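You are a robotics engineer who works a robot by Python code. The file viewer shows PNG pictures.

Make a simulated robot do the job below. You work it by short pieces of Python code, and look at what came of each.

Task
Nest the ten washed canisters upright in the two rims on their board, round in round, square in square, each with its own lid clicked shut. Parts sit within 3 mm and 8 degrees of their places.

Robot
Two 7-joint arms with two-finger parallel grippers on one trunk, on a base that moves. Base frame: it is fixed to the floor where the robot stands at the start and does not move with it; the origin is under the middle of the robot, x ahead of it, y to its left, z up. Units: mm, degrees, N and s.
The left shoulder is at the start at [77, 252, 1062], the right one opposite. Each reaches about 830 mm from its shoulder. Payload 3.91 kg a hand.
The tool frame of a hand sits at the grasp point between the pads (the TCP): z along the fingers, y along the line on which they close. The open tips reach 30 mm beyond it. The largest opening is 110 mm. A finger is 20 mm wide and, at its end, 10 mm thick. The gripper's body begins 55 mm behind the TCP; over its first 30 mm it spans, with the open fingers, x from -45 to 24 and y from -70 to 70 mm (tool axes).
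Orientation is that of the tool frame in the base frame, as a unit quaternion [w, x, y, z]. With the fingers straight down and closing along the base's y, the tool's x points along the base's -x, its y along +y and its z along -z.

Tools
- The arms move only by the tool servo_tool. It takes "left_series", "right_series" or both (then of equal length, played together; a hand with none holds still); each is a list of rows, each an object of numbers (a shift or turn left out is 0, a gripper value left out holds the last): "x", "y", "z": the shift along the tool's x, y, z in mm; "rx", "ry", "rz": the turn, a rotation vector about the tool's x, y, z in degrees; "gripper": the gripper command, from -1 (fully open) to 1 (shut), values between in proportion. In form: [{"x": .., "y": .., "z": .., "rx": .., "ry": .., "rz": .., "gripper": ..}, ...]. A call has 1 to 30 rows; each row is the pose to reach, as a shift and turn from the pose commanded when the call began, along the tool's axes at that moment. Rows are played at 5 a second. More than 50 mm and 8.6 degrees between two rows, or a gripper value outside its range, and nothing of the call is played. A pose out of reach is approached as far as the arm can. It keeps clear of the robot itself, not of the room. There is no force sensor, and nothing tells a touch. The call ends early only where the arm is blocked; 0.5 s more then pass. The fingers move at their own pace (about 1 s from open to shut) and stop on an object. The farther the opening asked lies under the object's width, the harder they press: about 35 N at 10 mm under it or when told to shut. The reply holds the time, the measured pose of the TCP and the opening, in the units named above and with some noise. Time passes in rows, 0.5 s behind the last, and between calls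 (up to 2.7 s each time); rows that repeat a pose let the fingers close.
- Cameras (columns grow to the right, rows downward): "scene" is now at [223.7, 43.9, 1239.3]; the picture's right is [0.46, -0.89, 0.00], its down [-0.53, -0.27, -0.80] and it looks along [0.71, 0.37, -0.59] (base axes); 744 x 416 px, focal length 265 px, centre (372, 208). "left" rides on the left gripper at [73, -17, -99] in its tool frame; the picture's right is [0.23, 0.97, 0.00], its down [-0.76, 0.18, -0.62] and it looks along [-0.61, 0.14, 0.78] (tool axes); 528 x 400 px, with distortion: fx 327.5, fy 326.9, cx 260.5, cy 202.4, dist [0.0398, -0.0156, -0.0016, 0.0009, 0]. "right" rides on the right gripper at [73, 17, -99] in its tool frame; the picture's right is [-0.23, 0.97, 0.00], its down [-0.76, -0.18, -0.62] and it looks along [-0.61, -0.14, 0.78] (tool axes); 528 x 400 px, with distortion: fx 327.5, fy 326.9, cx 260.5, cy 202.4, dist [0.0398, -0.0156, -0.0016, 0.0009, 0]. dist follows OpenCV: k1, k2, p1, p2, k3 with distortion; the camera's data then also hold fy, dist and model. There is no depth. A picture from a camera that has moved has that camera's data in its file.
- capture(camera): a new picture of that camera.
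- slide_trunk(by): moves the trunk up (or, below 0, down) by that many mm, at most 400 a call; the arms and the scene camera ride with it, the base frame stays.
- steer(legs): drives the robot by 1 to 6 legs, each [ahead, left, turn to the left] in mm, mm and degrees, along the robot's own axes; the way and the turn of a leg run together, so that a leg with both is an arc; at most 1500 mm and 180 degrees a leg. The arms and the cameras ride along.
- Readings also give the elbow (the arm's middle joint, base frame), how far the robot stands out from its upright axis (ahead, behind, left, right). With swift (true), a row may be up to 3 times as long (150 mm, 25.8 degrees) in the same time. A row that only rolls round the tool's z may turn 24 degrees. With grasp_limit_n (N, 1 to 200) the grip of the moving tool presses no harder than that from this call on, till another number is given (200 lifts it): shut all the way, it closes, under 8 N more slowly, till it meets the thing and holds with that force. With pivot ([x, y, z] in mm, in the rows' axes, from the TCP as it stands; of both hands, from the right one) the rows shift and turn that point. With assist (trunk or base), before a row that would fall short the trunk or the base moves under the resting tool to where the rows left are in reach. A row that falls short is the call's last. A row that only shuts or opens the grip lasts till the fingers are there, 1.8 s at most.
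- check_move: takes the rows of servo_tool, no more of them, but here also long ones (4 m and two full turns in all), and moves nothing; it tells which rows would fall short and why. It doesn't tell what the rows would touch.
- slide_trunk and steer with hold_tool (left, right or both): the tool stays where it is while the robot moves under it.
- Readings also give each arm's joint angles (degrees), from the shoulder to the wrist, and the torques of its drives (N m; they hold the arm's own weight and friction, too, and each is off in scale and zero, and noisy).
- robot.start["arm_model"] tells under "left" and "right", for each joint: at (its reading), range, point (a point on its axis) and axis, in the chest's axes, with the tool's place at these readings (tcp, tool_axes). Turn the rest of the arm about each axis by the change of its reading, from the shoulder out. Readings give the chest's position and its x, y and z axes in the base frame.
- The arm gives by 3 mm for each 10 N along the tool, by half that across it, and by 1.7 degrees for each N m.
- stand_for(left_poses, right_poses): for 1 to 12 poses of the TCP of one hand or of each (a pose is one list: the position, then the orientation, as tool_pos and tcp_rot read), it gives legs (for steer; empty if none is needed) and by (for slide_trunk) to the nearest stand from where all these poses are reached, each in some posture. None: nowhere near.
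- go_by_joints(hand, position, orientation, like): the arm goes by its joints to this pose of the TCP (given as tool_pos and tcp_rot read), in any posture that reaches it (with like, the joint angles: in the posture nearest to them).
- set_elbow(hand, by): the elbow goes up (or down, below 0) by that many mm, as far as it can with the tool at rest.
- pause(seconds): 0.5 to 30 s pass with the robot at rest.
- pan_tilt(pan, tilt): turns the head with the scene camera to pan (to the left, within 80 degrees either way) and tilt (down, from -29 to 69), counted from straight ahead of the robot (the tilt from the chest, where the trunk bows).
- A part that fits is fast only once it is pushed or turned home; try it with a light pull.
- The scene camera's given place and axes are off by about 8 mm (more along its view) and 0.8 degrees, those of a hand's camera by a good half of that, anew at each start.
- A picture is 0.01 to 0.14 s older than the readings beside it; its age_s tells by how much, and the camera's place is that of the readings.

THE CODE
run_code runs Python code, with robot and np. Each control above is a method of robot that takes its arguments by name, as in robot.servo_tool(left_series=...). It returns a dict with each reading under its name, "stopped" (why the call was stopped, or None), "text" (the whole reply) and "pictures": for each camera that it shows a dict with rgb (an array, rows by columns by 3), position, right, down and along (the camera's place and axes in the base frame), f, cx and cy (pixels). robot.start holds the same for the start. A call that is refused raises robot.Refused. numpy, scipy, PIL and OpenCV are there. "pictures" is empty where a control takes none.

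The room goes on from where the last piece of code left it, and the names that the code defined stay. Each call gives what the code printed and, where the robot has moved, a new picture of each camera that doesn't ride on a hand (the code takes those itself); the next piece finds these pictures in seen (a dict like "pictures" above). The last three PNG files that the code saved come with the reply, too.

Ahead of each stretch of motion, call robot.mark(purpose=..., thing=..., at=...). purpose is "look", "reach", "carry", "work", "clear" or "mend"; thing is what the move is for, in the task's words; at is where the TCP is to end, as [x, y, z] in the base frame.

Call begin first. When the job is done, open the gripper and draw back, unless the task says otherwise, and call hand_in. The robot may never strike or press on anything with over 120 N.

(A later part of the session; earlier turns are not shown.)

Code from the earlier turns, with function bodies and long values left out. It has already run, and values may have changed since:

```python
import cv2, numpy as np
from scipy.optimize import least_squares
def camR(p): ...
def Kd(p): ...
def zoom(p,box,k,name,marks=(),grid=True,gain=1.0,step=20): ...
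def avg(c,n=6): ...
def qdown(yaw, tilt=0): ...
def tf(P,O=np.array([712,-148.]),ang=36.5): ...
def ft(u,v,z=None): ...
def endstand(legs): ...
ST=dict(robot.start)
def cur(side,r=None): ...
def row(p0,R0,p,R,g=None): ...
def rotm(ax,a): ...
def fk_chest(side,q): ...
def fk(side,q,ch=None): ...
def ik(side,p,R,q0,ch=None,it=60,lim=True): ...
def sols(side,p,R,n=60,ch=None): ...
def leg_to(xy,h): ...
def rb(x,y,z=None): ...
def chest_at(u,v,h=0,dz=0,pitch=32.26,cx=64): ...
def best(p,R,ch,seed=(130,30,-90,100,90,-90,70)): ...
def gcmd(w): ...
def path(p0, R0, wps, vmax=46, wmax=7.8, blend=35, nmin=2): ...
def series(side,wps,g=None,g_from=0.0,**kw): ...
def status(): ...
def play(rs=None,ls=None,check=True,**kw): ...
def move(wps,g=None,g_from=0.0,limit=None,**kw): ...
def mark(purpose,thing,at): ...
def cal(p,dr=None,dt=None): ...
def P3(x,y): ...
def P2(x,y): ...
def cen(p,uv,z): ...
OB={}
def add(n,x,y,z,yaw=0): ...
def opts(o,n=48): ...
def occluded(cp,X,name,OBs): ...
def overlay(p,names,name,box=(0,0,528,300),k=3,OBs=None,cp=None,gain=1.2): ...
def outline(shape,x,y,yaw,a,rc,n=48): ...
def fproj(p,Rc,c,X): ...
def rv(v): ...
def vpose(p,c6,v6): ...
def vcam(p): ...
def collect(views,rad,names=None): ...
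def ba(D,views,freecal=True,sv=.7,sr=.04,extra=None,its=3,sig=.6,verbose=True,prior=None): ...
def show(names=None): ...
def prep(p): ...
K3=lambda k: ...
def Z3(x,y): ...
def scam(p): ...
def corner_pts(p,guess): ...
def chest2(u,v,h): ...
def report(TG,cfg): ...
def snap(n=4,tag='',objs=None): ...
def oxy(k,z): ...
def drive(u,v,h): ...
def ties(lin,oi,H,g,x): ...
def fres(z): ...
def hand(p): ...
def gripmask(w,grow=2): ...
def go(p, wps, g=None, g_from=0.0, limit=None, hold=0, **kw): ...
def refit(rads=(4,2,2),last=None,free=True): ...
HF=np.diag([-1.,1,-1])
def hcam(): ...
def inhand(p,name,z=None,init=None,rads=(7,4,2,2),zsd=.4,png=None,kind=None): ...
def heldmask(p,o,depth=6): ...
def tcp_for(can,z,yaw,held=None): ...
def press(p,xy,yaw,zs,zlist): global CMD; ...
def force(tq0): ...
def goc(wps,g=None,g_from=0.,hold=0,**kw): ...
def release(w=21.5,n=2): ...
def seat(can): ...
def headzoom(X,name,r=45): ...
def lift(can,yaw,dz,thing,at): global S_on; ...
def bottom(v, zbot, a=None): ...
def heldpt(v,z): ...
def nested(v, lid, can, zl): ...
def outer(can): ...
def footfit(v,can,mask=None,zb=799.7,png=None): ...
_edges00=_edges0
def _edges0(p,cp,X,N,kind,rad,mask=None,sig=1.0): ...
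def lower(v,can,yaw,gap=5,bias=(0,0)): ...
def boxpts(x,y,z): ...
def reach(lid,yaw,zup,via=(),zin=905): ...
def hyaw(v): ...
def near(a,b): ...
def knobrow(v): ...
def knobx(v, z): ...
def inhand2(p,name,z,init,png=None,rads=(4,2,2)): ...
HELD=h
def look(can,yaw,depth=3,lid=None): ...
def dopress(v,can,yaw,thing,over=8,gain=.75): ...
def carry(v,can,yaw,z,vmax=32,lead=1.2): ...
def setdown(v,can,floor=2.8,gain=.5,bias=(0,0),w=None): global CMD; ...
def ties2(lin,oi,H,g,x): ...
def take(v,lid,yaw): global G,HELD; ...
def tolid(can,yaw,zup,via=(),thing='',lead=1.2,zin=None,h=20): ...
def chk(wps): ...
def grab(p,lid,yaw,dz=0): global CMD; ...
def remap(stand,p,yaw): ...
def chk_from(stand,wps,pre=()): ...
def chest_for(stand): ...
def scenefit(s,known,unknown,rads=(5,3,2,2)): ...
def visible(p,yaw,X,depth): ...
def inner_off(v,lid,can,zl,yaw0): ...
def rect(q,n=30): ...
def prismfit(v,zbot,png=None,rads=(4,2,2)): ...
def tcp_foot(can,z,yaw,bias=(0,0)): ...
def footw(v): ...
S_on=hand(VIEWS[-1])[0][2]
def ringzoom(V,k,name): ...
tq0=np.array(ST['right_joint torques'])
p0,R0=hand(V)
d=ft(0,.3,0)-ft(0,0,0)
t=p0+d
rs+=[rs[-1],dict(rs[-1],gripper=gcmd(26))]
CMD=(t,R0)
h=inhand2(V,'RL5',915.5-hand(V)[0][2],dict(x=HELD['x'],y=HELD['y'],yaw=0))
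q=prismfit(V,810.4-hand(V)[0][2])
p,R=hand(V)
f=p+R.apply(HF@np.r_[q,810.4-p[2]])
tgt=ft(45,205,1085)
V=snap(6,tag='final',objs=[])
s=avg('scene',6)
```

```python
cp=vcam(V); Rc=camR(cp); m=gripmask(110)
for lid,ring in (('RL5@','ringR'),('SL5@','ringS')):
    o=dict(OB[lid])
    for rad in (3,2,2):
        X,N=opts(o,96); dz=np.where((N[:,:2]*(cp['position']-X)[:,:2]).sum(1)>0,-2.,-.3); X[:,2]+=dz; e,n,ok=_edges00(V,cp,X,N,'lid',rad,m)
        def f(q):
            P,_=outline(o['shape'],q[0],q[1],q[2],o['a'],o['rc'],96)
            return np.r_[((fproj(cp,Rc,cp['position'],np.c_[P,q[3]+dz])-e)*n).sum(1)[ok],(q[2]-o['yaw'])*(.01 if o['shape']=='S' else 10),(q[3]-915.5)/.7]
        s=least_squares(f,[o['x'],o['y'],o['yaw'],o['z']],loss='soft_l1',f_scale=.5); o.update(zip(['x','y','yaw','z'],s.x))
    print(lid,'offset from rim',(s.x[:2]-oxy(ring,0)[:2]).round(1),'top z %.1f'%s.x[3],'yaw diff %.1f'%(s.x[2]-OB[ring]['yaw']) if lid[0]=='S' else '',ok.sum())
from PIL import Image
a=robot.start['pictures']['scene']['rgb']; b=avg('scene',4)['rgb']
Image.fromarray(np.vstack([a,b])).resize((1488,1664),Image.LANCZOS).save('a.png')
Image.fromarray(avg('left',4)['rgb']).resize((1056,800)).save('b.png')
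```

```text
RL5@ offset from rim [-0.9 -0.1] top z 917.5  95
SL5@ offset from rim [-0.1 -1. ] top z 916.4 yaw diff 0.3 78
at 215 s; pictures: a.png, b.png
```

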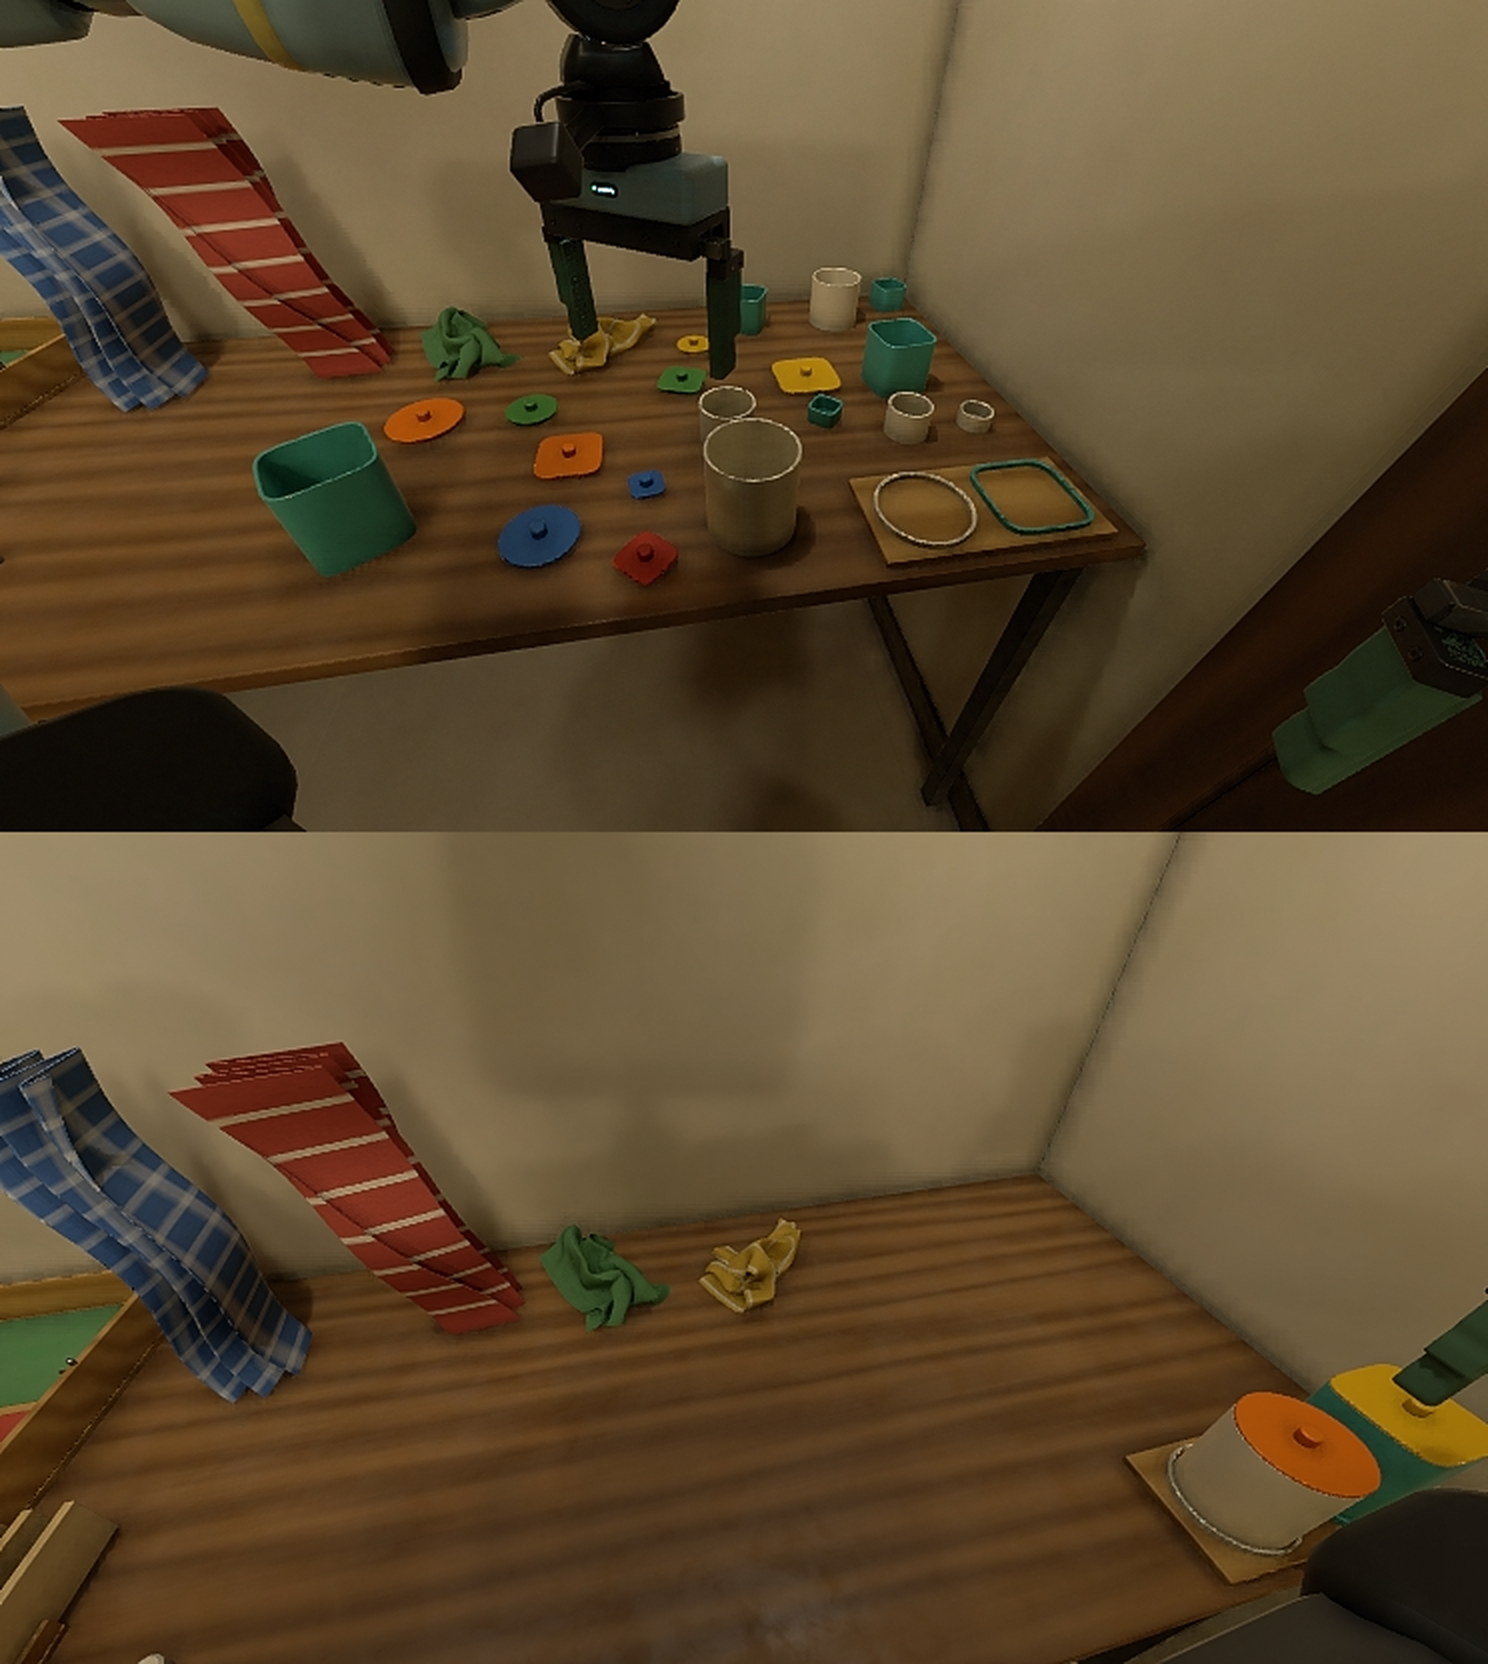

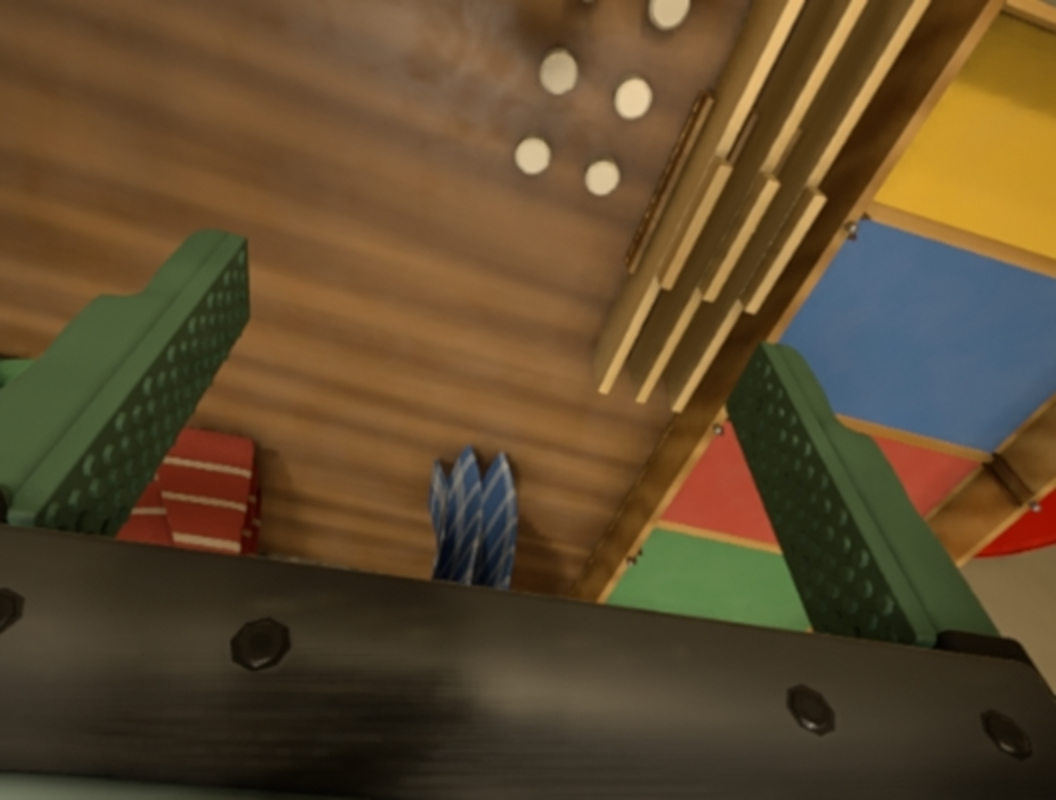

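Request:
hand_in()

```text
Handed in.
```

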